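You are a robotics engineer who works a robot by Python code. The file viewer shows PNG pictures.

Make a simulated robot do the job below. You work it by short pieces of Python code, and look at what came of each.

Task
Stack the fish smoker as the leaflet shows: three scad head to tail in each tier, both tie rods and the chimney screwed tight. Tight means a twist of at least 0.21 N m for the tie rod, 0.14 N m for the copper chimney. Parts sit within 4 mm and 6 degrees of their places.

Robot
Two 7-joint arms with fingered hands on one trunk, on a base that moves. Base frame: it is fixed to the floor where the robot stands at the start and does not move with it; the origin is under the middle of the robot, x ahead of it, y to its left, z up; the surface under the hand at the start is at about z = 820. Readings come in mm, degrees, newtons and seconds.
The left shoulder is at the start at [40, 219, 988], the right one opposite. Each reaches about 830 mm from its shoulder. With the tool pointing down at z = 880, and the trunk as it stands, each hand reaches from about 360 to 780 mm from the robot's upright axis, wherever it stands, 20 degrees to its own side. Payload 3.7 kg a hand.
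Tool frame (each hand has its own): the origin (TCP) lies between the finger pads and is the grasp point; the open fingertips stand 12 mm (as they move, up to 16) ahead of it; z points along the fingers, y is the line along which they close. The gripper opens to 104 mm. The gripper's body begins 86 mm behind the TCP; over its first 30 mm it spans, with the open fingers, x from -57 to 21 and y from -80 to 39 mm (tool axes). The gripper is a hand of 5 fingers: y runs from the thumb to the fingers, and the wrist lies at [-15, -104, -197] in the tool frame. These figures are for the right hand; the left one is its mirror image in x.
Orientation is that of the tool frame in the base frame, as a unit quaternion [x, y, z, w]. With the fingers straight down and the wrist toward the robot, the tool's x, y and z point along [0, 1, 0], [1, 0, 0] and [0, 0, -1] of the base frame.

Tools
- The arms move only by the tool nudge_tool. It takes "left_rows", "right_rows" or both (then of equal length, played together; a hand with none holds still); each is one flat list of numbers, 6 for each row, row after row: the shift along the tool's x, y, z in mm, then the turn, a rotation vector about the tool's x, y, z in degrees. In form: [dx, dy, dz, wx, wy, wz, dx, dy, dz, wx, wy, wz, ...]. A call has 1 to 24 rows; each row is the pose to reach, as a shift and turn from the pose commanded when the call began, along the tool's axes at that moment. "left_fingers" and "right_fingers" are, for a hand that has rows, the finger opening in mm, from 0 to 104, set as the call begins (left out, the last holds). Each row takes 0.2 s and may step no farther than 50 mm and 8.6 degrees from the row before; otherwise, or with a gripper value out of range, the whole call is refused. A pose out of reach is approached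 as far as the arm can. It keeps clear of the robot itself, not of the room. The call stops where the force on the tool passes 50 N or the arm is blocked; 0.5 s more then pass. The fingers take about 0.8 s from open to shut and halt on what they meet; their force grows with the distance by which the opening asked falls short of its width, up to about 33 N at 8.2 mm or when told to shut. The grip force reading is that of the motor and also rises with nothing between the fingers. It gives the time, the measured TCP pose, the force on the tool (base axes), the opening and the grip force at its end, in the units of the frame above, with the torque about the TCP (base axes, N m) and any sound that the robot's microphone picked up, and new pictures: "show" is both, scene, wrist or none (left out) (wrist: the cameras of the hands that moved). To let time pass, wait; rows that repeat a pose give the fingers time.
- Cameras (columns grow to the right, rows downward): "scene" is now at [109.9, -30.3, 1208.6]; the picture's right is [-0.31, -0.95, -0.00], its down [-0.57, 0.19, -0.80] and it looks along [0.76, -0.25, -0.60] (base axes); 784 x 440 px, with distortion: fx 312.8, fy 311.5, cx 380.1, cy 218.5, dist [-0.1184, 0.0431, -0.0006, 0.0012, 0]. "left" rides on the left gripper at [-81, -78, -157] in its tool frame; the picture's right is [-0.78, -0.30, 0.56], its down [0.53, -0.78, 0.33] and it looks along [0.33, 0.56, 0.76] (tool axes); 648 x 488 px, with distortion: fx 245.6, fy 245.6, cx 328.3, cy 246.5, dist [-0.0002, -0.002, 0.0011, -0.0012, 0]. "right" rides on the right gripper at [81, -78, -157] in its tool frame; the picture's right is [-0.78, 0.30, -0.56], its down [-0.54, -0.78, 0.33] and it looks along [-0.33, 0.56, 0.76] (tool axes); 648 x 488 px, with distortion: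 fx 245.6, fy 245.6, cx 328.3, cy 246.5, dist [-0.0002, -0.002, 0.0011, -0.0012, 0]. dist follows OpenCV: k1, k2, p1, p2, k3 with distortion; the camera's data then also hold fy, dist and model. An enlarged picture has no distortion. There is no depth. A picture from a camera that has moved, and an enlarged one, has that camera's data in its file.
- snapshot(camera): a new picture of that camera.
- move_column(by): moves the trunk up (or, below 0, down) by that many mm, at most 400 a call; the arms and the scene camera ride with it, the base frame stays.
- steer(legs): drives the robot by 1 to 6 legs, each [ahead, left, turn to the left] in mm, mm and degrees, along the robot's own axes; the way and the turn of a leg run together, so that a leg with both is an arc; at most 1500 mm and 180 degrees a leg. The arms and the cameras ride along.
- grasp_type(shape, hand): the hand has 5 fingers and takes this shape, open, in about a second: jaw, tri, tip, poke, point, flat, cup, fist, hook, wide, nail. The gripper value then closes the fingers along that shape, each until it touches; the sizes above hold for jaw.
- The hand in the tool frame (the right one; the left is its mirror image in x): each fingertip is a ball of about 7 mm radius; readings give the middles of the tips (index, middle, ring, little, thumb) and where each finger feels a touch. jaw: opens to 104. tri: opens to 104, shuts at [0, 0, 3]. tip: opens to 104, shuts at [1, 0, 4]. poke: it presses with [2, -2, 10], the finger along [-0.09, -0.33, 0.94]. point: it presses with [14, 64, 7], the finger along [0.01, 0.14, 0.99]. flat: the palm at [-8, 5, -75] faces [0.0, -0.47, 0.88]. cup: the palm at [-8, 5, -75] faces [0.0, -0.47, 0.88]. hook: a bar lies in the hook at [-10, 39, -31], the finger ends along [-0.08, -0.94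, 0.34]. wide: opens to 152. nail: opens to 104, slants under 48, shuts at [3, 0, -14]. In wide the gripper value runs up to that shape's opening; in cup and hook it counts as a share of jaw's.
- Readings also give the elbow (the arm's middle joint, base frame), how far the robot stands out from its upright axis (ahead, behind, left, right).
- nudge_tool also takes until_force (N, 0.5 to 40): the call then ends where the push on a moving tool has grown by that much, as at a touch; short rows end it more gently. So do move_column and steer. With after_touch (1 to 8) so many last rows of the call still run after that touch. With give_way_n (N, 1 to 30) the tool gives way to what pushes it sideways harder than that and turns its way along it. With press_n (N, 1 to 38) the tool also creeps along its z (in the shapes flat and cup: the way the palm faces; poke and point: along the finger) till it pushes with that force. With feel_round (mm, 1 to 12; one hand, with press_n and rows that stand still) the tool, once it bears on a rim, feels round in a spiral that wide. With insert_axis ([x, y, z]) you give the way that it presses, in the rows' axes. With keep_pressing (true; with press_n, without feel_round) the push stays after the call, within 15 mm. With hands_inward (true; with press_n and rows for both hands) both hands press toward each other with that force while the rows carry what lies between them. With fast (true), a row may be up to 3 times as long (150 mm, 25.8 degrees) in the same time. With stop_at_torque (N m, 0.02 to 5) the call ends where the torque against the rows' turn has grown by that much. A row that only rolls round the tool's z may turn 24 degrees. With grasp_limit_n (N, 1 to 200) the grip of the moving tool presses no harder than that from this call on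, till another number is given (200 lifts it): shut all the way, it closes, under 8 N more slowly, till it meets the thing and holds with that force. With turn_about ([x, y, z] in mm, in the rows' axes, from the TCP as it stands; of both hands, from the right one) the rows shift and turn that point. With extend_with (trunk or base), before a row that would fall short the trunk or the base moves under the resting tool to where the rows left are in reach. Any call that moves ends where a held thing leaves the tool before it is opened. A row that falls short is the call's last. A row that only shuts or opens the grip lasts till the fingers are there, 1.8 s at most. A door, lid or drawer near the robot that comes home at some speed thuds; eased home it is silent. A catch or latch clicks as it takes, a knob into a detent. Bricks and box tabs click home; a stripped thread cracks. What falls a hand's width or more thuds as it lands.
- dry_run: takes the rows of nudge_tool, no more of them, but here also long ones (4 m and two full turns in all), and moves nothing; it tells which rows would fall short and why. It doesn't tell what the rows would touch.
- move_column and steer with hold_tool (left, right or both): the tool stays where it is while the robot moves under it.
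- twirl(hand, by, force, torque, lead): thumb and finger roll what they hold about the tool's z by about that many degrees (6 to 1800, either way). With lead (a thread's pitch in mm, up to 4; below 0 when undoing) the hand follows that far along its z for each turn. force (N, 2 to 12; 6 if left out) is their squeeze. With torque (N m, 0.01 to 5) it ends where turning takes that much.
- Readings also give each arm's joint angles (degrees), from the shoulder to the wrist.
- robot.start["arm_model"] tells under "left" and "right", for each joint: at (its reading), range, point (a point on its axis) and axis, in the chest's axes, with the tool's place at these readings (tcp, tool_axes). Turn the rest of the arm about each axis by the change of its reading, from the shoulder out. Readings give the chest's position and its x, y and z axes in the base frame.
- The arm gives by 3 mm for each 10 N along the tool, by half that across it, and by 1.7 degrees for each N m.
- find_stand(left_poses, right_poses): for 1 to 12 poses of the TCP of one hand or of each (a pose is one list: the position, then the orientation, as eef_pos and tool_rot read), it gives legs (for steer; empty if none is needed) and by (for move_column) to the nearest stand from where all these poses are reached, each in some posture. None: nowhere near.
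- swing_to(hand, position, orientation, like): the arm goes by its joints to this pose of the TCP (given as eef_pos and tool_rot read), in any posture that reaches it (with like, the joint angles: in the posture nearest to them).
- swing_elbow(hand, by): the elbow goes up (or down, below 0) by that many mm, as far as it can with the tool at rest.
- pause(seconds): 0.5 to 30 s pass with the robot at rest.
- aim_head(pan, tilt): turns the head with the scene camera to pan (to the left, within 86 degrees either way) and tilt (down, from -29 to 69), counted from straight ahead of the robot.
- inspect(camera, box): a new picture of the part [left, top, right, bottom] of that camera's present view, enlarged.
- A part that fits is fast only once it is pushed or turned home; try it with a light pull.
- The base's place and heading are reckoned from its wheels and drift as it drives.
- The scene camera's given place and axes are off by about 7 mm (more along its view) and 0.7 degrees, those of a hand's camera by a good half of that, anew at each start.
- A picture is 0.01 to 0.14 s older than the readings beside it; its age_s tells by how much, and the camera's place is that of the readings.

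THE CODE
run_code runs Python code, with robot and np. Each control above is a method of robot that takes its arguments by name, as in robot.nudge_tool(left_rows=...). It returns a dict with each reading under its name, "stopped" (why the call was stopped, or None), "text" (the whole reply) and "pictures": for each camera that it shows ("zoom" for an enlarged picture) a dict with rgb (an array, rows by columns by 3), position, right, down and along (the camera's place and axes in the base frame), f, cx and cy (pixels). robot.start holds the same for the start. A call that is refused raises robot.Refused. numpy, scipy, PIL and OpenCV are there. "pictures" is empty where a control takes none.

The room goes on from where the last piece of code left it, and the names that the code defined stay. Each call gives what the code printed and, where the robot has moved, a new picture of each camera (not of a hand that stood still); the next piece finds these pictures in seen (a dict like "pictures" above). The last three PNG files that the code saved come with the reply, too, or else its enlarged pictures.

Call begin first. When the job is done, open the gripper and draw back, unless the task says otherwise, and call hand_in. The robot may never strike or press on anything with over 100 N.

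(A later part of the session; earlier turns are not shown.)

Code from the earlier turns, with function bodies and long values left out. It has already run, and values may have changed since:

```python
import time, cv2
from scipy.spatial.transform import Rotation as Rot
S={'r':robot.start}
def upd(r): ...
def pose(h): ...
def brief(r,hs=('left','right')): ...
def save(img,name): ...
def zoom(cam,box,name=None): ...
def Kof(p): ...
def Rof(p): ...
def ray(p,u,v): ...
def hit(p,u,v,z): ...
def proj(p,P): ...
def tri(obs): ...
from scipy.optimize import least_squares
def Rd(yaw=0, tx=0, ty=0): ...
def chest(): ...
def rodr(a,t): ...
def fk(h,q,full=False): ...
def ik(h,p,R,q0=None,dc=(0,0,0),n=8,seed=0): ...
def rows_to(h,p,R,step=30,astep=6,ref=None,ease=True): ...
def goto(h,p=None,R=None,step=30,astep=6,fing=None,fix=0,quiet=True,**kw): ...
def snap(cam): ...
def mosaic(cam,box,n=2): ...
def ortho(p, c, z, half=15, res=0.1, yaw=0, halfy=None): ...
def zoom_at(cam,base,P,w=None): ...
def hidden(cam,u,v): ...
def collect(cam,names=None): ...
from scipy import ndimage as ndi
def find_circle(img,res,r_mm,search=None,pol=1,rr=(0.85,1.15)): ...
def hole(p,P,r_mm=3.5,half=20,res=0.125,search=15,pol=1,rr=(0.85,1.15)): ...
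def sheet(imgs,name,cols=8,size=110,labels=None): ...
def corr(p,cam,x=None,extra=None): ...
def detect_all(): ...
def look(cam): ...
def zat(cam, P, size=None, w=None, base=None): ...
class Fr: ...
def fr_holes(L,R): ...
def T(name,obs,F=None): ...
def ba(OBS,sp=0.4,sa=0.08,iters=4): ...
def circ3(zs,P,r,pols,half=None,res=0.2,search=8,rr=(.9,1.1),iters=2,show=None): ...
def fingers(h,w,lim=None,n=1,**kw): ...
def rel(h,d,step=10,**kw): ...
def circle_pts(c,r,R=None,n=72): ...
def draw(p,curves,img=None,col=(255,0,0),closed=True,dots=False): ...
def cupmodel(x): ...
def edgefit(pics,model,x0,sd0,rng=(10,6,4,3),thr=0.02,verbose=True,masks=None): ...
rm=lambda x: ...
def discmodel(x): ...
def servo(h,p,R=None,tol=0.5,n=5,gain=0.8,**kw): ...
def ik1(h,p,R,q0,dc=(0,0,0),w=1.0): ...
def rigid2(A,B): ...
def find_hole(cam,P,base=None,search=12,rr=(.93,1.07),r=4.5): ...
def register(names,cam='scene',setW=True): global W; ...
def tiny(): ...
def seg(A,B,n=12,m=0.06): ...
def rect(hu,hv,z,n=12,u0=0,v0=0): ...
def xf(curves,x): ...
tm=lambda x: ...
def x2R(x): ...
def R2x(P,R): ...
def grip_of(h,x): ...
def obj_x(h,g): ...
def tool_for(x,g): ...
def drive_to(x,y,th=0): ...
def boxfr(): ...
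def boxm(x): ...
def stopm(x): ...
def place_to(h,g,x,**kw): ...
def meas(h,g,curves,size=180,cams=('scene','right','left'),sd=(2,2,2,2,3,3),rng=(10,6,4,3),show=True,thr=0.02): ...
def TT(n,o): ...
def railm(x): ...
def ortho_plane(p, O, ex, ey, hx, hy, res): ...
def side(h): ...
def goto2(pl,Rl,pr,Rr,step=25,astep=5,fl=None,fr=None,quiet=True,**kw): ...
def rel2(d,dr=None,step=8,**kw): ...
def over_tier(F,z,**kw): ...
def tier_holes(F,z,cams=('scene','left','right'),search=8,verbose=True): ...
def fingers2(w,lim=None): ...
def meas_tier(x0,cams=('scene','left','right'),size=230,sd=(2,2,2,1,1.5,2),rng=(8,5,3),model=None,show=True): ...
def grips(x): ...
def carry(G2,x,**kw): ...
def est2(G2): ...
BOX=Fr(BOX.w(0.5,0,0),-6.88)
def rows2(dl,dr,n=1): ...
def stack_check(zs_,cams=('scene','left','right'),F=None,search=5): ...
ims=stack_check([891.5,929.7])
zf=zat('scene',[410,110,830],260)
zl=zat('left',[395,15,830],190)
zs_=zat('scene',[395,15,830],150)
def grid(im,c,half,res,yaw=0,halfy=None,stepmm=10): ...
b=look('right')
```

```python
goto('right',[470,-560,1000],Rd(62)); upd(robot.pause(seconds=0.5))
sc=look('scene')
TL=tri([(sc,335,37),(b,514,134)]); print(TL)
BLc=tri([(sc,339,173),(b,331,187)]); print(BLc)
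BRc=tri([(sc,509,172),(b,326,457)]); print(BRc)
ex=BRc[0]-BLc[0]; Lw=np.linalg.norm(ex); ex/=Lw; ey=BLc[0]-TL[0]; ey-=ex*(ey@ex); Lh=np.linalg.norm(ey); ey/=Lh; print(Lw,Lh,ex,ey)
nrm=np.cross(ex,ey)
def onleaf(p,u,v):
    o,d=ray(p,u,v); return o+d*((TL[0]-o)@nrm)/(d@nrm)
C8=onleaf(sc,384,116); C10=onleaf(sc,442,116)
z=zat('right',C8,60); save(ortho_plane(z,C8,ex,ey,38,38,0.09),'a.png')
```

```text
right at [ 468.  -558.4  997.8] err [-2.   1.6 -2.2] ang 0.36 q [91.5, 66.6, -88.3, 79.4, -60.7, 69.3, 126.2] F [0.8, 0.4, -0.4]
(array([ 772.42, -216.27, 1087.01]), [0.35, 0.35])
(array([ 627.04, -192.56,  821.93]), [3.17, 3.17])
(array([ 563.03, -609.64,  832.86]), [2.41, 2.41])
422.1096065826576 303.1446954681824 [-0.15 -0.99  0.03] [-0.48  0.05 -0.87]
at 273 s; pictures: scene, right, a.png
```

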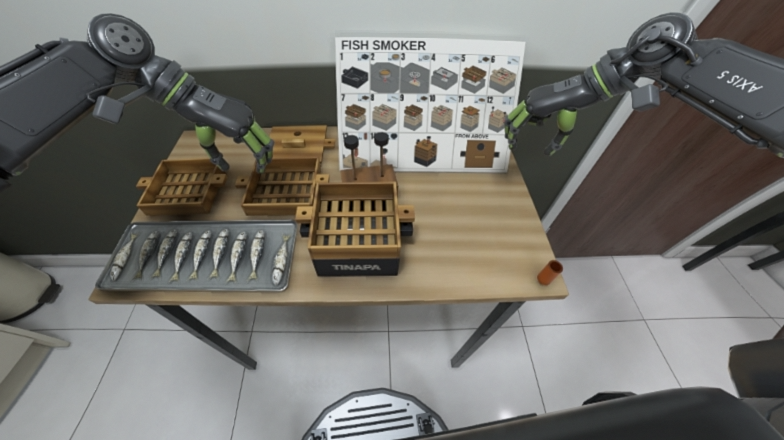

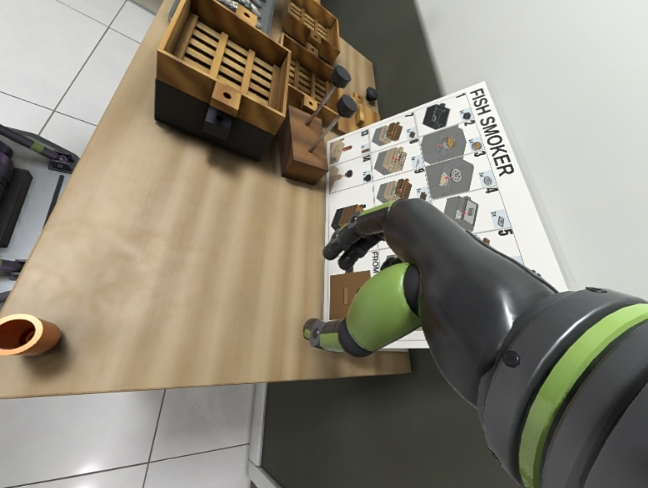

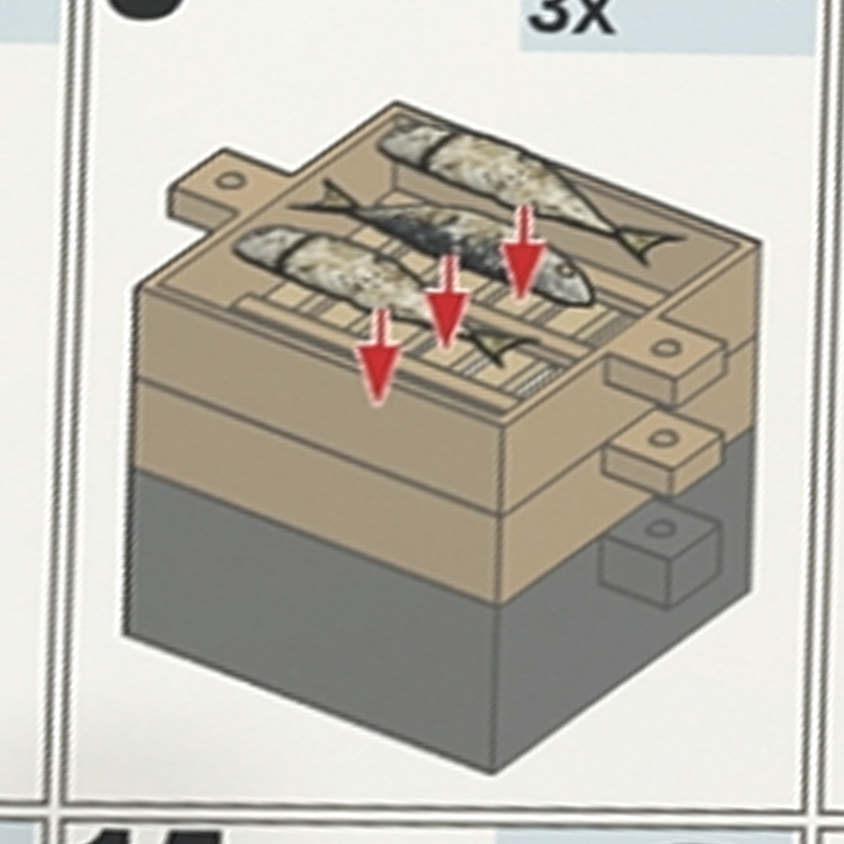

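```python
goto('right',[430,-450,1040],Rd(83))
im,back=ortho(zl,[395,15],830,90,0.3,-7,110)
g=im.astype(int).min(2); sub=(g<175)[30:450,135:245]
lab_,n=ndi.label(ndi.binary_opening(ndi.binary_fill_holes(sub))); k=np.argmax(np.bincount(lab_.ravel())[1:])+1; m_=lab_==k
rows_=np.where(m_.any(1))[0]; prof=[]
for r_ in range(rows_[0],rows_[-1],13):
    c=np.where(m_[r_])[0]; prof.append(((r_-rows_[0])*.3,c[0]*.3,c[-1]*.3))
prof=np.array(prof); print(np.c_[prof[:,0],(prof[:,2]-prof[:,1])/2,(prof[:,2]+prof[:,1])/2].T, (rows_[-1]-rows_[0])*.3)
# heights
zt_=zat('scene',[395,15,830],150)
F6=Fr((395,15),-7)
def px2w(col,row,z=832): return F6.w(90-(row+.5)*.3,110-(col+.5)*.3,z)
for nm,(pa,pb) in dict(nose8=((446,54),(449,59)),tailL8=((427,448),(434,459)),tailR8=((497,446),(508,455)),eye8=((455,82),(445,72)),nose9=((618,471),(630,480)),t9=((593,76),(604,82))).items():
    print(nm,tri([(zl,*proj(zl,px2w(*pa))[0]),(zs_,*proj(zs_,px2w(*pb))[0])]))
tiny()
```

```text
[[  0.     3.9    7.8   11.7   15.6   19.5   23.4   27.3   31.2   35.1   39.    42.9   46.8   50.7   54.6   58.5   62.4   66.3   70.2   74.1   78.    81.9
   85.8   89.7   93.6   97.5  101.4  105.3  109.2  113.1  117.  ]
 [  4.65   8.85  10.5   11.55  10.95  10.2   10.95  11.25  11.7   12.6   13.5   13.8   13.95  14.1   13.95  13.95  13.95  13.8   10.2    9.     7.8    6.6
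    5.7    4.35   3.15   2.4    2.1    3.6    5.1    6.9    8.55]
 [  4.95   8.85  10.5   11.55  13.05  14.1   13.95  14.25  14.1   14.1   13.5   13.8   13.95  14.1   13.95  13.95  13.95  13.8   16.5   16.5   16.8   17.1
   17.4   17.55  17.55  18.    18.    18.3   18.6   18.6   19.05]] 120.6
nose8 (array([465.3 , -17.94, 830.08]), [0.3, 0.3])
tailL8 (array([347.56,   1.98, 827.75]), [0.42, 0.42])
tailR8 (array([345.86, -19.77, 827.35]), [0.18, 0.18])
eye8 (array([455.92, -18.46, 836.99]), [0.24, 0.24])
nose9 (array([333.84, -55.44, 827.29]), [0.23, 0.23])
t9 (array([454.06, -62.43, 827.61]), [0.24, 0.24])
at 275 s; pictures: scene, right
```

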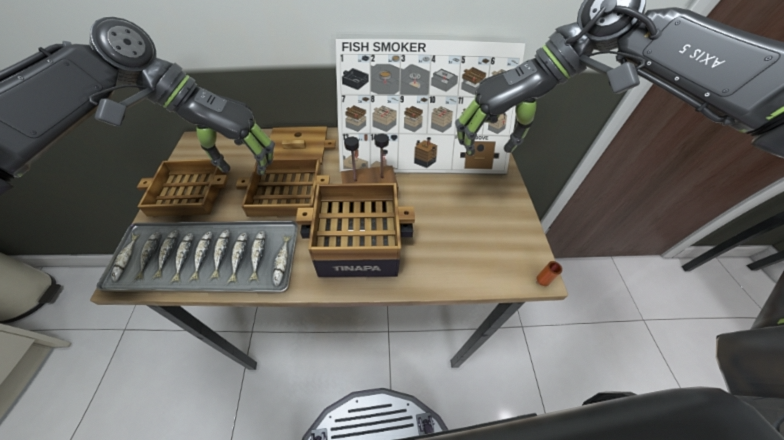

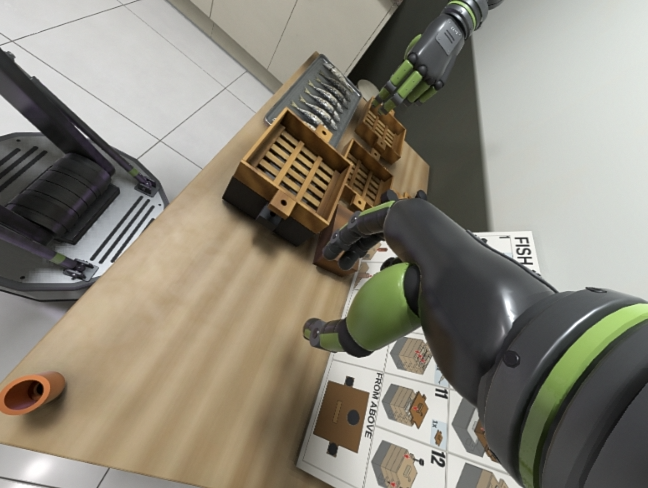

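```python
FS=np.array([0.3,1.5,3.5,8,15,25,35,45,52,60,70,80,90,97,100]); FW=np.array([.8,3,5,7.6,9.5,10.8,11.9,12.4,12.4,11.9,10.2,7.2,4.0,2.4,2.2])
_s=np.r_[.5,1.2,2,3.5,5,np.arange(7,99,3.)]; _w=np.interp(_s,FS,FW); FB=0.68
def fish_curves(x,p=None,b=None):
    b=b or FB; R=x2R(x); c=np.array(x[:3]); out=[]
    d=R.inv().apply(np.array(p['position'])-c) if p is not None else np.array([0,0,1.])
    t=np.array([d[2]/b,-d[1]]); t/=np.linalg.norm(t)   # silhouette direction on the unit circle
    for sg in (1,-1):
        out.append(np.stack([59.7-_s,sg*_w*t[0],sg*_w*b*t[1]],1))
        out.append(seg((-41,sg*2.8,-1),(-59.7,sg*10.8,-1.5),8))
    out+= [seg((-59.7,sg*10.8,-1.5),(-52,sg*3,-1.5),4,.15) for sg in (1,-1)]
    return [R.apply(C)+c for C in out]
def edgefit_v(pics,model,x0,sd0,rng=(10,6,4,3),thr=0.02,verbose=True,start=None):
    x0=np.array(x0,float); x=x0.copy() if start is None else np.array(start,float); sd0=np.array(sd0,float)
    G=[cv2.GaussianBlur(np.log(p['rgb'].astype(np.float32)+25),(0,0),1.0) for p in pics]
    for rg in rng:
        cons=[];N=0
        for p,g in zip(pics,G):
            uv=[proj(p,C) for C in model(x,p)]; tn=np.concatenate([np.gradient(u,axis=0) for u in uv]); uv=np.concatenate(uv); N+=len(uv)
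            nn=np.stack([-tn[:,1],tn[:,0]],1); nn/=np.linalg.norm(nn,axis=1)[:,None]+1e-9; tt=np.stack([nn[:,1],-nn[:,0]],1)
            ds=np.arange(-rg-1,rg+1.01,.5); pr=0
            for k_ in (-3,-1.5,0,1.5,3):
                Xs=uv[:,0,None]+k_*tt[:,0,None]+nn[:,0,None]*ds; Ys=uv[:,1,None]+k_*tt[:,1,None]+nn[:,1,None]*ds
                pr=pr+np.stack([ndi.map_coordinates(g[...,k],[Ys,Xs],order=1,mode='nearest') for k in range(3)],-1)/5
            dd=np.gradient(pr,axis=1); gr=(np.linalg.norm(dd,axis=2)+2*np.abs(dd[...,0]-dd[...,2]))*2/np.sqrt(3); sc=np.sqrt(gr)*np.exp(-ds**2/(2*(rg*.9)**2))
            pk=(gr[:,1:-1]>=gr[:,:-2])&(gr[:,1:-1]>=gr[:,2:]); j=(sc[:,1:-1]*pk).argmax(1)+1; i=np.arange(len(j))
            a,b,c=gr[i,j-1],gr[i,j],gr[i,j+1]; off=ds[j]+.5*np.clip(.5*(a-c)/(a-2*b+c-1e-9),-1,1)
            H,W_=g.shape[:2]; ok=(b>thr)&pk[i,j-1]&(uv[:,0]>3)&(uv[:,0]<W_-3)&(uv[:,1]>3)&(uv[:,1]<H-3)
            cons.append((p,ok,(uv+nn*off[:,None])[ok],nn[ok]))
        fs=max(.9,rg/4)
        def g_(x): return np.concatenate([((proj(p,np.concatenate(model(x,p))[ok])-t)*n).sum(1) for p,ok,t,n in cons if ok.any()])
        def f(x):
            e=g_(x); return np.r_[0.35*np.sign(e)*np.sqrt(np.log1p((e/fs)**2))*fs,(x-x0)/sd0]
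        x=least_squares(f,x,x_scale=sd0,max_nfev=15).x
    e=np.abs(g_(x))
    if verbose: print('fit',x,'inl %d/%d'%((e<1.2).sum(),N))
    return x
FISH={}
img=zl['rgb'].copy(); img2=zt_['rgb'].copy()
for n,(nose,tail) in {8:((446,54),(462,447)),7:((321,67),(323,460)),6:((183,40),(199,434)),9:((618,471),(628,76))}.items():
    a,b=px2w(*nose),px2w(*tail); c=(a+b)/2
    x=edgefit_v([zl,zt_],fish_curves,[c[0],c[1],831,np.degrees(np.arctan2(*(a-b)[[1,0]])),0,0],[2,2,2,2,3,2],rng=(6,4,3)); FISH[n]=x
    draw(zl,fish_curves(x,zl),img,closed=False); draw(zt_,fish_curves(x,zt_),img2,closed=False)
save(img,'a.png'); save(img2,'b.png')
```

```text
fit [406.83 -13.59 829.81  -4.78   0.94  -0.86] inl 131/192
fit [407.34  26.62 830.31  -6.72   0.37  -1.12] inl 120/192
fit [420.27  65.17 829.46  -4.55   0.75  -0.25] inl 126/192
fit [393.13 -63.96 829.95 171.5    0.6   -1.28] inl 122/192
at 275 s; pictures: a.png, b.png
```

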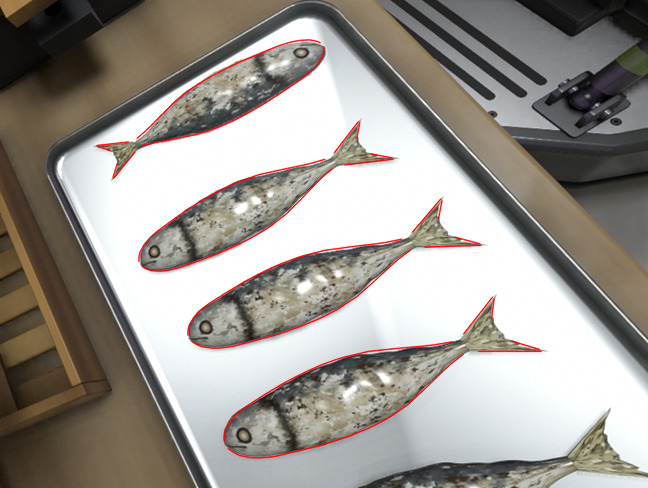

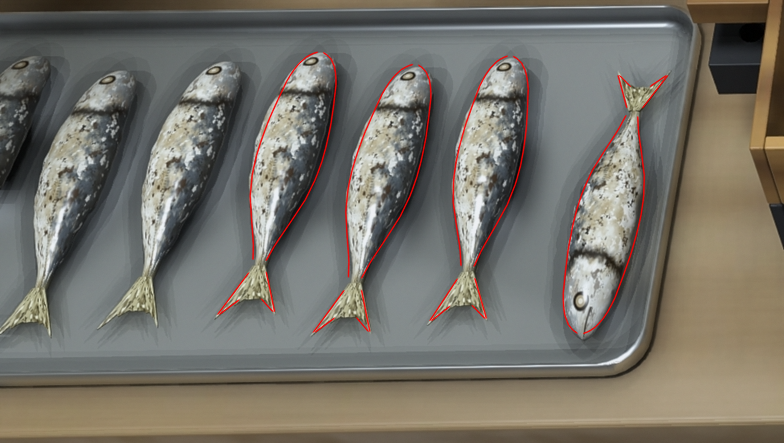

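```python
q=S['r']['left_joint angles']
for zt in (915,952,990):
    print([ik1('left',BOX.w(u,11,zt),Rd(-7,tx),[80,19,-95,111,40,-85,91]) for u,tx in ((-42,20),(0,0),(42,-20))])
def fish_grasp_pose(x,h='left',side=0,along=11.5,z=850,hyaw=None):
    # hand yaw near -97 (left) or 83 (right); side: shift toward the fingers
    want=hyaw if hyaw is not None else (-97 if h=='left' else 83); yaw=x[3]+90; yaw+=180*np.round((want-yaw)/180)
    R=Rd(yaw); c=np.array(x[:3])+Rot.from_euler('z',x[3],degrees=True).apply([along,0,0])+R.apply([0,side,0]); c[2]=z
    return c,R
c,R=fish_grasp_pose(FISH[8],side=2.5,z=900)
goto('left',c,R,fing=33)
goto('left',[c[0],c[1],858],R,step=12)
servo('left',[c[0],c[1],853],R,tol=0.8,n=4)
z=zat('left',FISH[8][:3],140); x=edgefit_v([z],fish_curves,FISH[8],[2,2,.05,2,.1,.1],rng=(8,5,3))
save(draw(z,fish_curves(x,z),closed=False),'a.png')
```

```text
[(36, array([ 91.,  19., -99., 106.,  71., -79.,  83.])), (32, array([  87.,   20., -100.,  112.,   46.,  -80.,   92.])), (30, array([ 71.,  21., -93., 113.,  13., -85.,  89.]))]
[(32, array([ 93.,  19., -94., 107.,  75., -83.,  81.])), (31, array([  95.,   20., -101.,  113.,   53.,  -79.,   93.])), (29, array([ 83.,  21., -99., 115.,  22., -85.,  95.]))]
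[(34, array([101.,  19., -97., 106.,  83., -81.,  81.])), (31, array([100.,  20., -99., 113.,  59., -80.,  91.])), (27, array([  92.,   20., -100.,  117.,   30.,  -84.,   98.]))]
left servo n=1 err [ 0.52  0.34 -0.2 ] ang 0.14
fit [406.94 -13.   829.81  -3.9    0.94  -0.86] inl 56/96
at 279 s; pictures: scene, left, a.png
```

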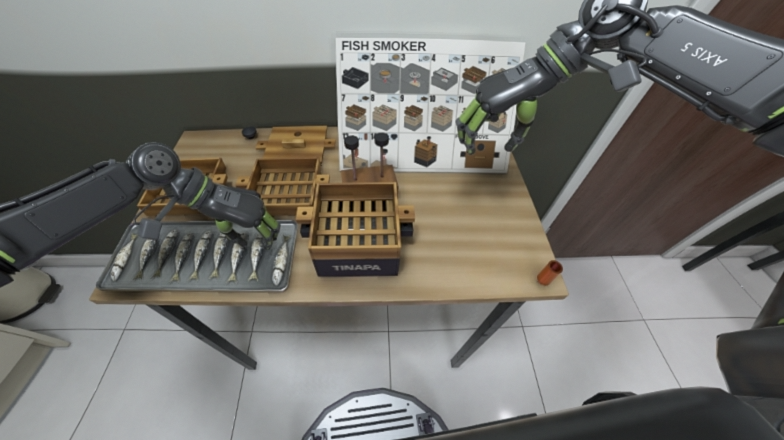

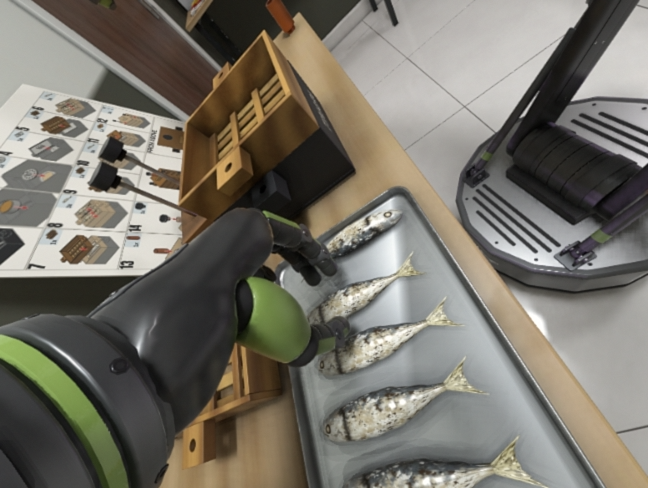

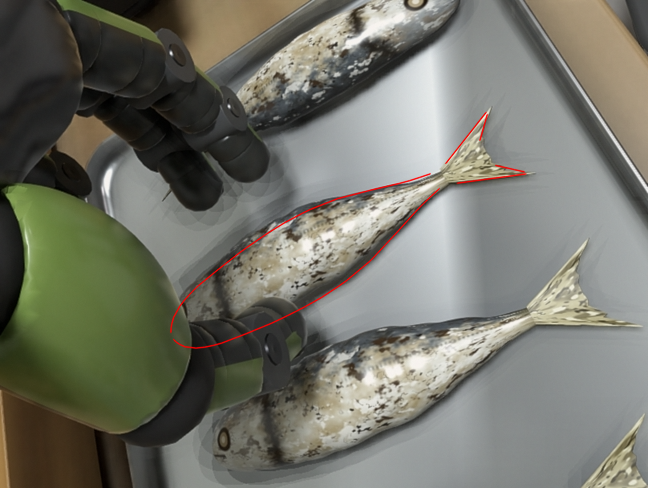

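```python
r=rel('left',[0,0,-22],step=2.5,until_force=2.5,quiet=False); brief(r,['left']); print(r['left_fingertips'],r.get('left_touch'))
z=zat('left',FISH[8][:3],110); save(z['rgb'],'a.png')
```

```text
STOP stopped in row 10 (left hand): the force on the tool changed by as much as was asked; the commanded pose now lies on the row's line, as far along as the tool got
t=281.9 stop=stopped in row 10 (left hand): the force on the tool changed by as much as was asked; the commanded pose now lies on the row's line, as far along as the tool got
 left p=[419.3, -15.7, 837.1] q=[0.999, -0.041, 0.0, 0.001] F=[-0.3, 0.0, 0.1] T=[-0.02, 0.02, -0.03] w=33.7 gf=0.0
[[-7.6, 23.4, 4.6], [8.5, 23.6, 3.7], [25.5, -7.0, -55.1], [36.3, -8.2, -62.0], [-0.6, -23.5, 3.2]] [[-12.9, 24.3, 12.1], None, None, None, None]
at 282 s; pictures: scene, left, a.png
```

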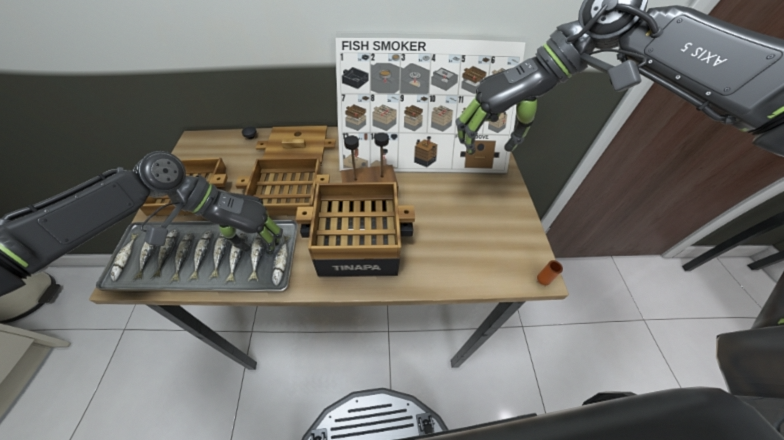

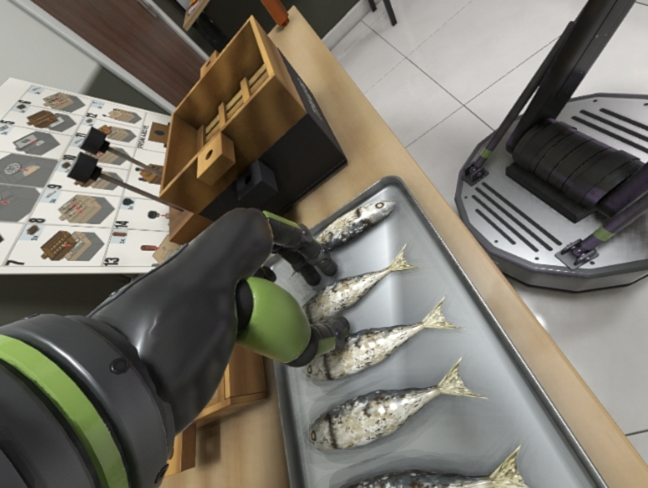

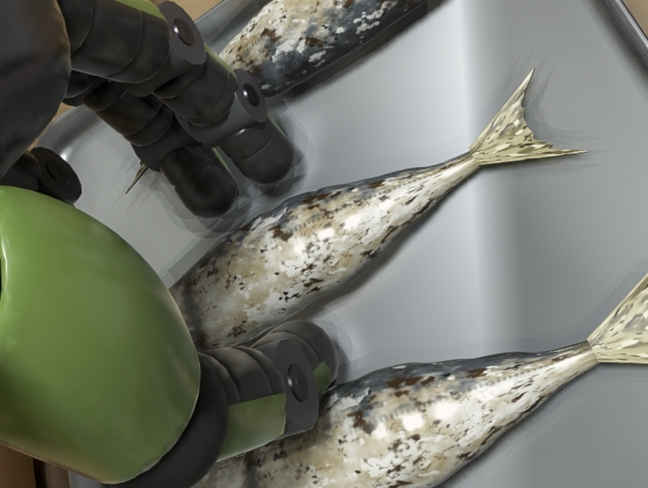

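```python
r=fingers('left',0,lim=6)
r=rel('left',[0,0,25],step=4,quiet=False)
r=upd(robot.pause(seconds=0.6)); print(r['left_mean force'],r['left_fingertips'],r.get('left_touch'),r['left_finger_force'],r['left_gripper_width'])
def meas_fish(x0,cams=('scene','left'),sd=(2,2,2,3,6,4),rng=(10,6,4,3),show='a.png',size=150):
    zs=[zat(c,x0[:3],size*(.8 if c=='scene' else 1)) for c in cams]; zs=[z for z in zs if z is not None]
    x=edgefit_v(zs,fish_curves,x0,sd,rng=rng)
    if show: save(np.hstack([cv2.resize(draw(z,fish_curves(x,z),closed=False),None,fx=330/z['rgb'].shape[0],fy=330/z['rgb'].shape[0],interpolation=cv2.INTER_AREA) for z in zs]),show)
    return x,zs
p,R=pose('left'); x0=FISH[8].copy(); x0[2]=p[2]-6
x,zs=meas_fish(x0); G=grip_of('left',x); print(G[0])
```

```text
left w 17.9 gf 5.8 F [-0.1, -0.1, 0.3] p [419.3, -15.7, 837.2] tips [[-8.6, 15.4, 3.9], [8.7, 15.1, 3.8], [25.2, -6.8, -57.0], [35.9, -8.5, -62.9], [0.2, -18.9, 3.2]] ['left_touch: [[-8.4, 10.1, 6.3], [9.1, 9.5, 6.2], -, -, [-0.2, -13.8, 4.9]]'] None
left at [420.5 -16.5 860.9] err [ 1.2 -0.8 -1.3] ang 0.00 q [67.5, 50.0, -78.6, 88.1, 109.6, -65.4, -66.7] F [-0.7, -0.3, -1.3]
[-0.39, -0.16, -0.43] [[-8.6, 15.4, 3.9], [8.7, 15.1, 3.8], [24.8, -3.7, -64.5], [36.7, -5.1, -71.1], [0.2, -18.9, 3.2]] [[-8.2, 9.8, 5.8], [7.8, 9.7, 5.7], None, None, [0.4, -14.8, 5.0]] 5.8 16.5
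fit [408.89 -14.1  853.6   -6.45   3.07  -2.13] inl 92/192
[-11.78  -1.34   7.38]
at 286 s; pictures: scene, left, a.png
```

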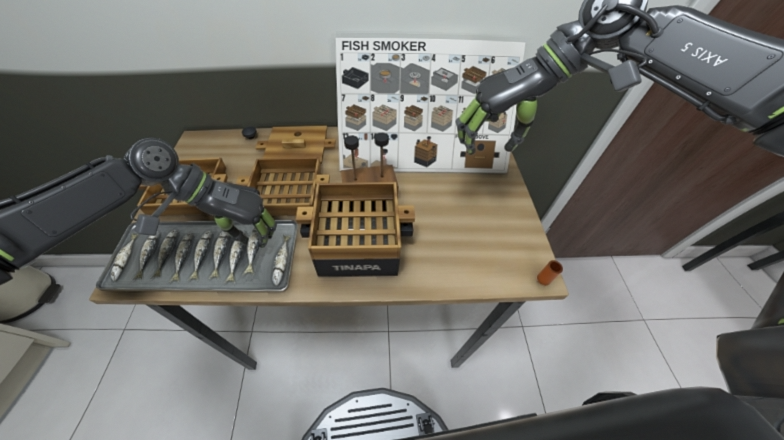

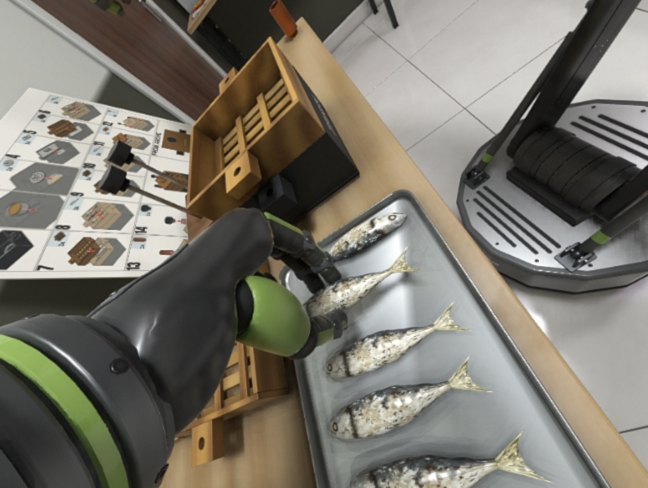

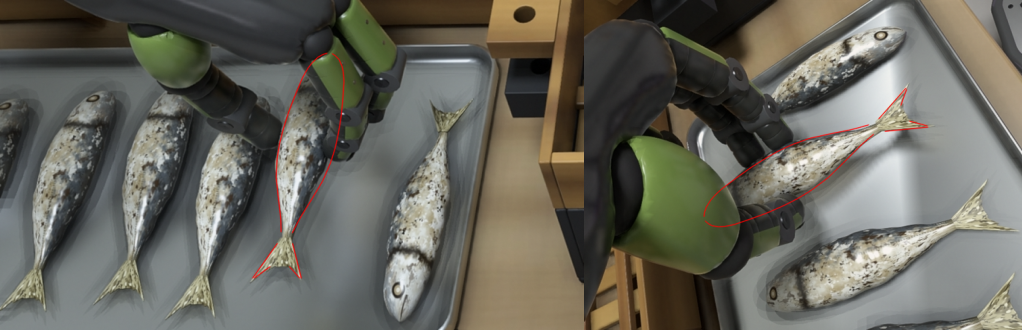

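```python
RIM=928.8
def fish_target(u,head,z,lean=0,v=0):
    # head=+1: to the left; lean>0: hand's top leans away from the robot
    R=Rot.from_euler('z',BOX.yaw,degrees=True)*Rot.from_euler('y',lean,degrees=True)*Rot.from_euler('z',90*head,degrees=True)
    return R2x(BOX.w(u,v,z),R)
def x2R(x): return Rot.from_euler('z',x[3],degrees=True)*Rot.from_rotvec([x[4],x[5],0],degrees=True)
def R2x(P,R):
    q=R.as_quat(); yaw=2*np.degrees(np.arctan2(q[2],q[3])); yaw=(yaw+180)%360-180
    v=(Rot.from_euler('z',-yaw,degrees=True)*R).as_rotvec(degrees=True); return np.r_[P,yaw,v[0],v[1]]
xg=x.copy(); xg[4]=0; xg[5]=-1; G=grip_of('left',xg)
goto('left',[420,-16,RIM+55],None,step=20)
place_to('left',G,fish_target(20,1,RIM+45,0),step=25)
place_to('left',G,fish_target(40,1,RIM+20,-22),step=12,astep=4,quiet=False)
x,zs=meas_fish(obj_x('left',G),('scene','left','right')); print(BOX.l(x[:3]),x[3]-BOX.yaw); print(grip_of('left',x)[0])
```

```text
STOP stopped in row 17 (left hand): the held thing left the tool; the commanded pose is now the measured one
left at [ 450.9 -212.7  956.5] err [ 3.14 -0.3   0.66] ang 0.14 q [81.4, 21.7, -96.1, 117.5, 19.6, -87.8, 95.7] F [-0.7, -0.3, 0.0]
fit [ 452.07 -224.66  948.93   83.06  -20.54   -1.49] inl 79/288
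[ 43.96   0.27 948.93] 89.94402963321218
[-11.59  -0.79   8.17]
at 294 s; pictures: scene, left, a.png
```

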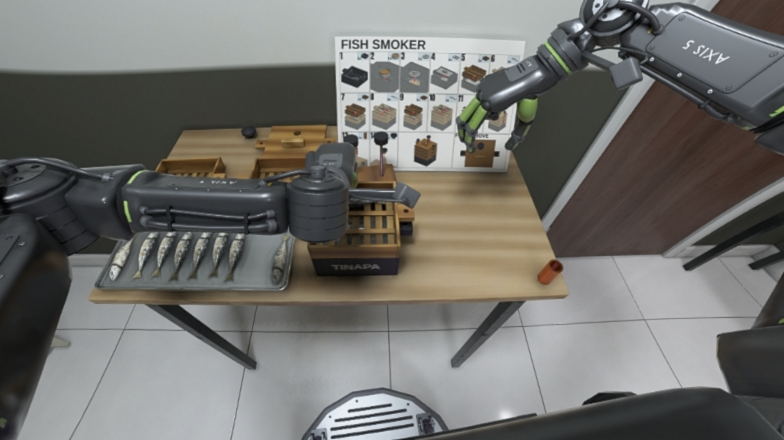

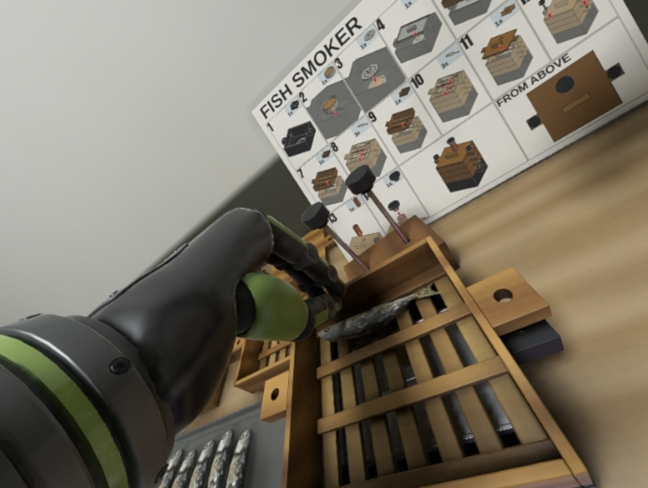

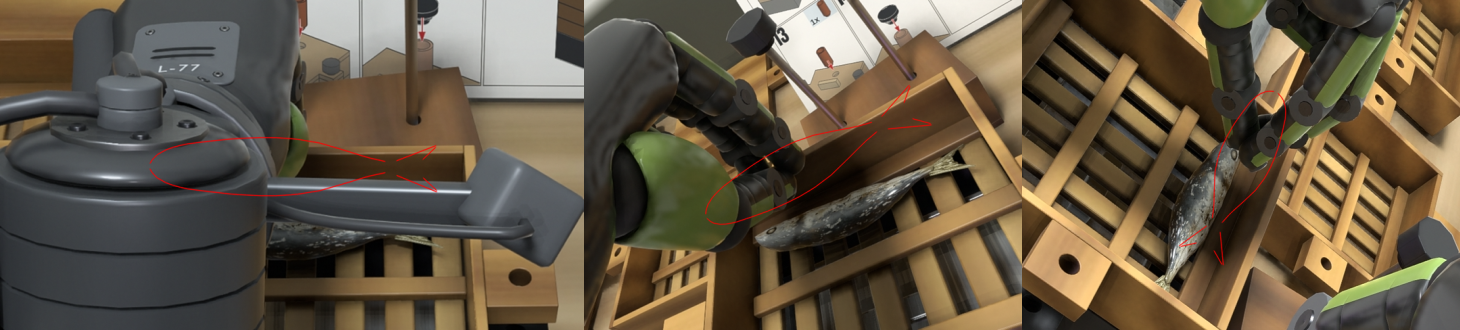

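```python
print([l for l in S['r']['text'].split('\n') if not l.startswith(('left_','right_'))])
goto('left',[440,-150,1000],Rd(-20),fing=33)
goto('left',[470,-120,1010],Rd(-70))
upd(robot.pause(seconds=0.5))
def tierview(R_,cams=('scene','left','right'),name='a.png',res=0.4,marks=True):
    zs=[zat(c,BOX.w(0,0,R_-25),190 if c!='scene' else 150) for c in cams]; ims=[]
    for z in zs:
        im=ortho(z,BOX.c,R_-29.5,80,res,BOX.yaw)[0].copy()
        if marks:
            for u in (-42,0,42):
                for v in (-59.7,59.7): cv2.drawMarker(im,(int((80-v)/res),int((80-u)/res)),(255,0,0),cv2.MARKER_CROSS,9,1)
        ims.append(im)
    save(np.hstack(ims),name); return zs
zs=tierview(RIM)
```

```text
['time_s: 294.3', "left joints allow a turn about the tool's z of: [70.0, -80.0]", 'trunk travel left (down, up): [-410.0, 61.0]', 'robot x, y, heading: [-46.2, -200.4, 0.1]', 'stands out: [540.0, 335.0, 376.0, 551.0]', 'chest position: [-41.9, -203.2, 1174.8]', 'chest axes: [[1.0, 0.0015, -0.0024], [-0.0015, 1.0, 0.0013], [0.0024, -0.0013, 1.0]]', 'head pan, tilt: [-8.1, 52.0]']
at 299 s; pictures: scene, left, a.png
```

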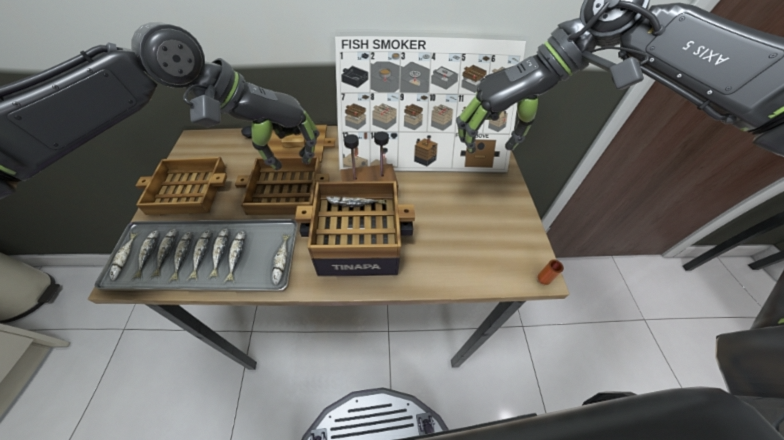

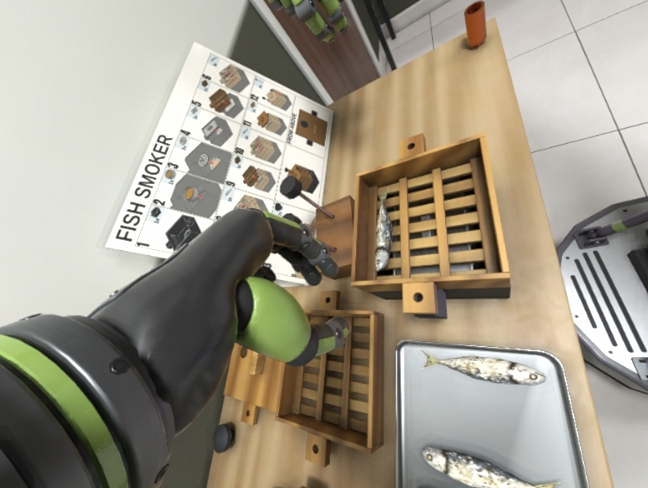

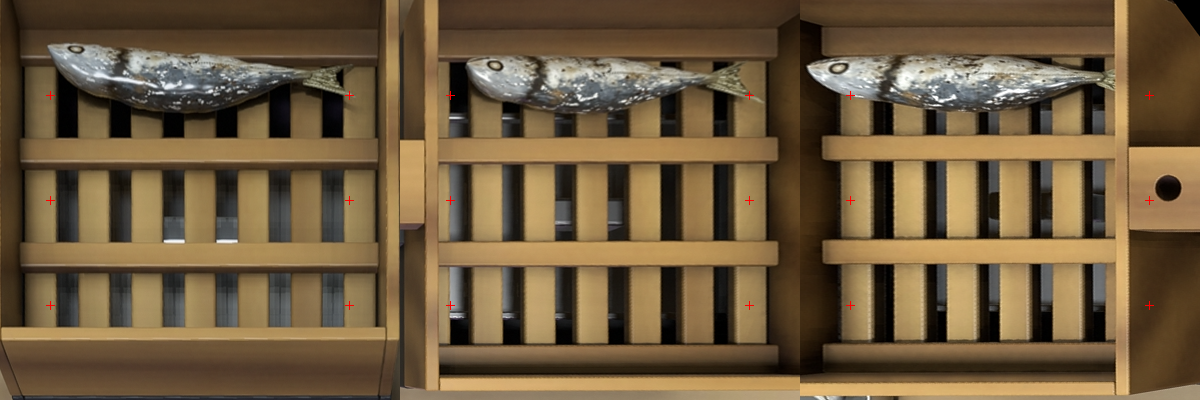

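```python
goto('left',[500,-150,1000],Rd(-80)); upd(robot.pause(seconds=0.5))
print(BOX.l(look('left')['position']),BOX.l(look('right')['position']))
x0=fish_target(47,1,RIM-29,-25*0,0); x0[4]=-25
x,zs=meas_fish(x0,('scene','left','right'),sd=(3,3,3,3,15,3),size=130,show=None); print(BOX.l(x[:3]),x[3]-BOX.yaw)
for z,n in zip(zs,'abc'): save(z['rgb'],n+'.png')
```

```text
[ -23.43  129.48 1161.6 ] [ -35.85 -307.76 1201.22]
fit [ 455.14 -226.56  899.37   84.07  -52.84   -3.06] inl 139/288
[ 47.24  -1.25 899.37] 90.95255600195215
at 301 s; pictures: scene, left, a.png, b.png, c.png
```

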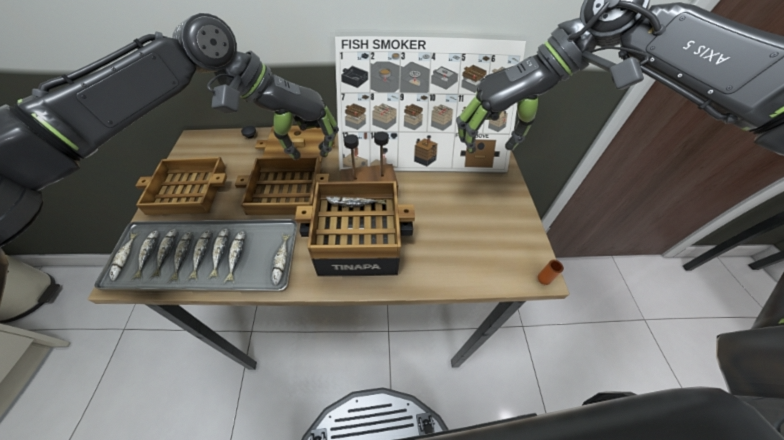

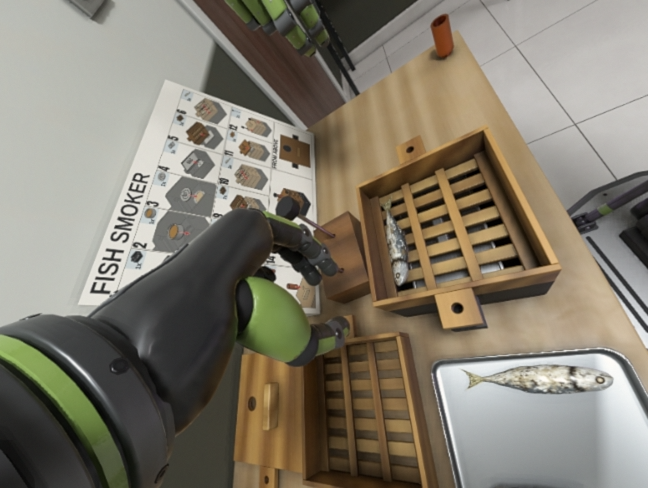

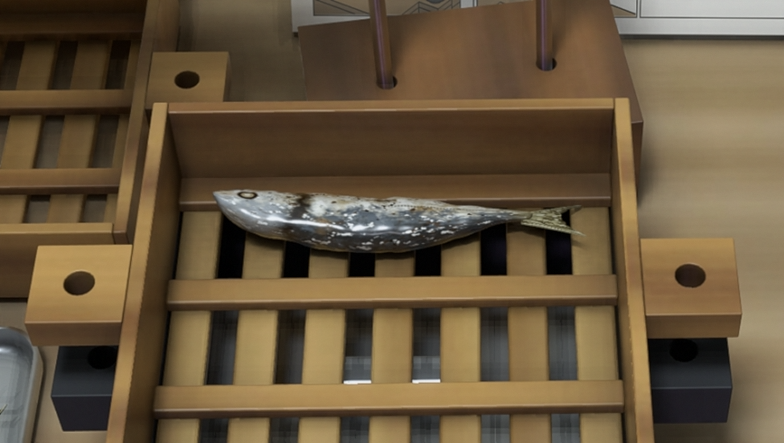

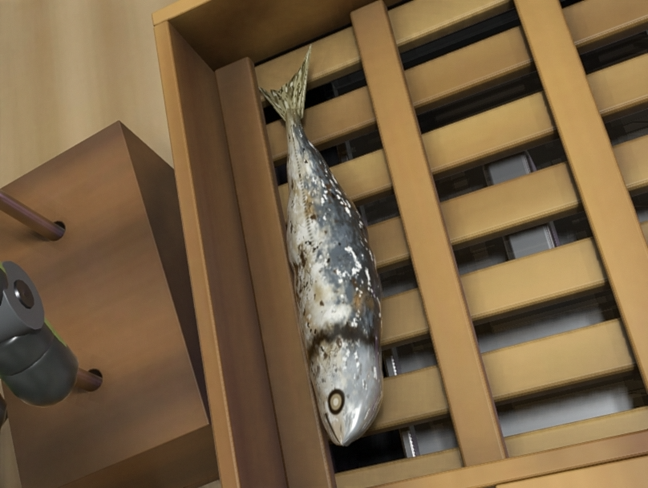

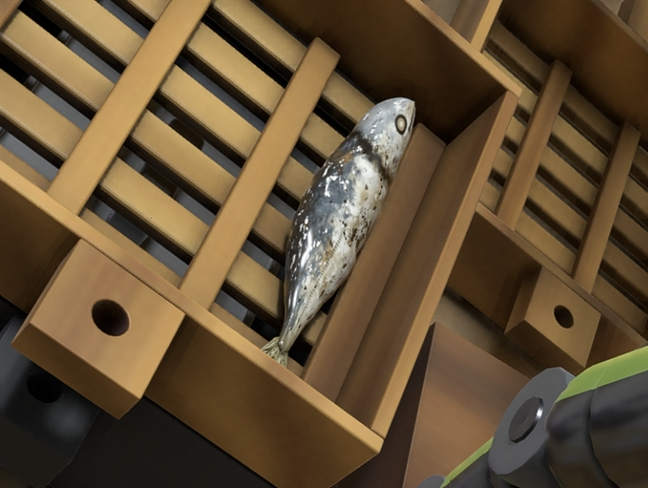

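```python
a,b,c=zs
t1=T('tail back',[(a,582,207),(b,260,88)]); t2=T('tail front',[(a,586,235),(b,310,45)]); e=T('eye',[(a,247,195),(b,336,401),(c,401,123)]); n=T('nose',[(a,214,193),(b,341,446),(c,414,101)])
d=BOX.l(t2)-BOX.l(t1); print(d,np.degrees(np.arctan2(d[2],-d[0])))
goto('left',[420,10,960],Rd(-97))
goto('left',[420,150,900],Rd(-97,-25)); upd(robot.pause(seconds=0.5))
print(look('left')['position'])
z=zat('left',FISH[9][:3],120); save(draw(z,fish_curves(FISH[9],z),closed=False,dots=True),'a.png')
```

```text
tail back [ 58.5  -61.8  892.43] [0.65, 0.65]
tail front [ 38.39 -62.18 902.15] [0.46, 0.46]
eye [ 48.68  47.51 912.61] [0.54, 0.46, 0.38]
nose [ 49.4   58.52 913.09] [0.94, 0.67, 0.5]
[-20.11  -0.38   9.71] 25.784887538292853
left at [424.4  11.  959. ] err [ 4.4  1.  -1. ] ang 0.28 q [78.1, 53.5, -75.5, 88.8, 116.1, -77.9, -65.5] F [-0.1, 0.8, 0.1]
left at [418.  148.3 898. ] err [-2.  -1.7 -2. ] ang 0.50 q [63.1, 56.2, -68.7, 51.3, 139.7, -97.1, -105.5] F [0.6, -0.1, 0.5]
[ 349.56  294.71 1012.83]
at 306 s; pictures: scene, left, a.png
```

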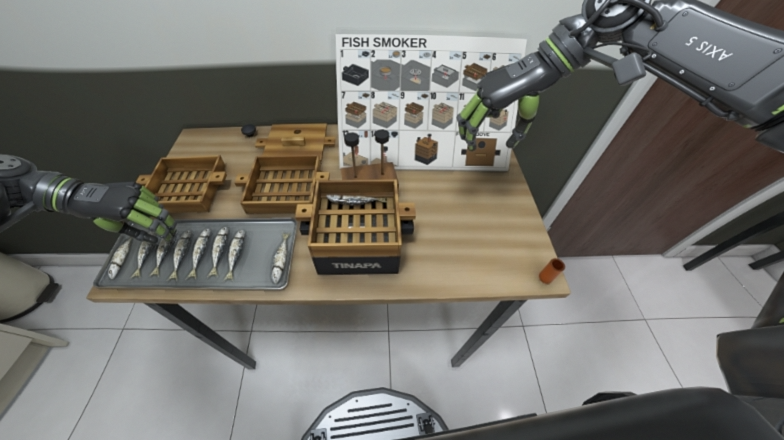

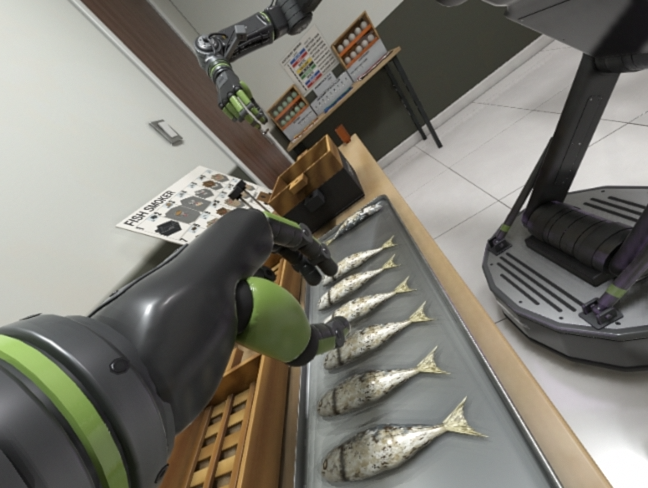

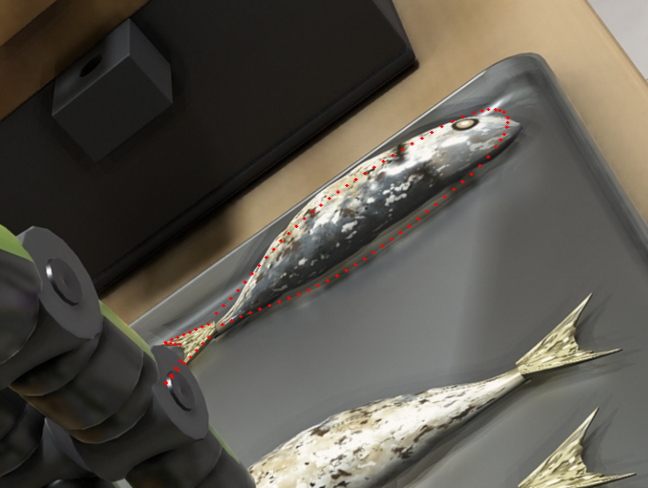

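```python
def fish_find(x0,top=True):
    x0=np.array(x0,float)
    z=zat('left',x0[:3],150); zs=[z]
    x=edgefit_v(zs,fish_curves,x0,[3,3,.05,3,.1,.1],rng=(12,8,5,3)); return x,z
goto('left',[440,30,940],Rd(-97))
upd(robot.pause(seconds=0.5))
x,z=fish_find([407.3,26.6,830,-6.7,0,-1]); FISH[7]=x; save(draw(z,fish_curves(x,z),closed=False),'a.png')
c,R=fish_grasp_pose(x,side=2.5,z=858)
goto('left',c,R,step=15,fing=33)
servo('left',[c[0],c[1],851],R,tol=0.8,n=4)
r=rel('left',[0,0,-20],step=2.5,until_force=2.5)
def st(h='left',tag=''):
    r=S['r']; t=r.get(h+'_touch'); print(tag,'t=%.1f'%r['time_s'],'p',r[h+'_eef_pos'],'w',r[h+'_gripper_width'],'gf',r[h+'_finger_force'],'F',r.get(h+'_mean force',r[h+'_wrist_force']),'tips',[r[h+'_fingertips'][i] for i in (0,1,4)],'touch',[t[i] for i in (0,1,4)] if t else None,r['stopped'] or '')
st()
r=upd(robot.nudge_tool(left_rows=[0.]*6*5,press_n=4)); st()
```

```text
left at [437.6  31.1 943.5] err [-2.4  1.1  3.5] ang 0.36 q [78.0, 52.9, -77.2, 83.3, 116.7, -78.5, -70.7] F [-0.4, 0.2, 0.8]
fit [407.28  29.3  830.    -7.49  -0.    -1.  ] inl 49/96
left servo n=3 err [-0.26  1.28 -0.2 ] ang 0.39
STOP stopped in row 8 (left hand): the force on the tool changed by as much as was asked; the commanded pose now lies on the row's line, as far along as the tool got
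 t=314.3 p [420.6, 26.5, 835.8] w 33.6 gf 0.1 F [0.2, -0.6, 0.6] tips [[-9.6, 23.1, 4.4], [9.2, 24.1, 3.7], [0.4, -24.5, 3.0]] touch [None, None, [-4.0, -27.7, 11.1]] stopped in row 8 (left hand): the force on the tool changed by as much as was asked; the commanded pose now lies on the row's line, as far along as the tool got
 t=315.4 p [420.6, 26.3, 836.0] w 32.6 gf 0.1 F [-0.19, -0.37, 3.69] tips [[-9.6, 23.1, 4.4], [9.2, 24.1, 3.7], [0.4, -24.5, 3.0]] touch [None, None, [-4.0, -27.7, 11.8]]
at 315 s; pictures: scene, left, a.png
```

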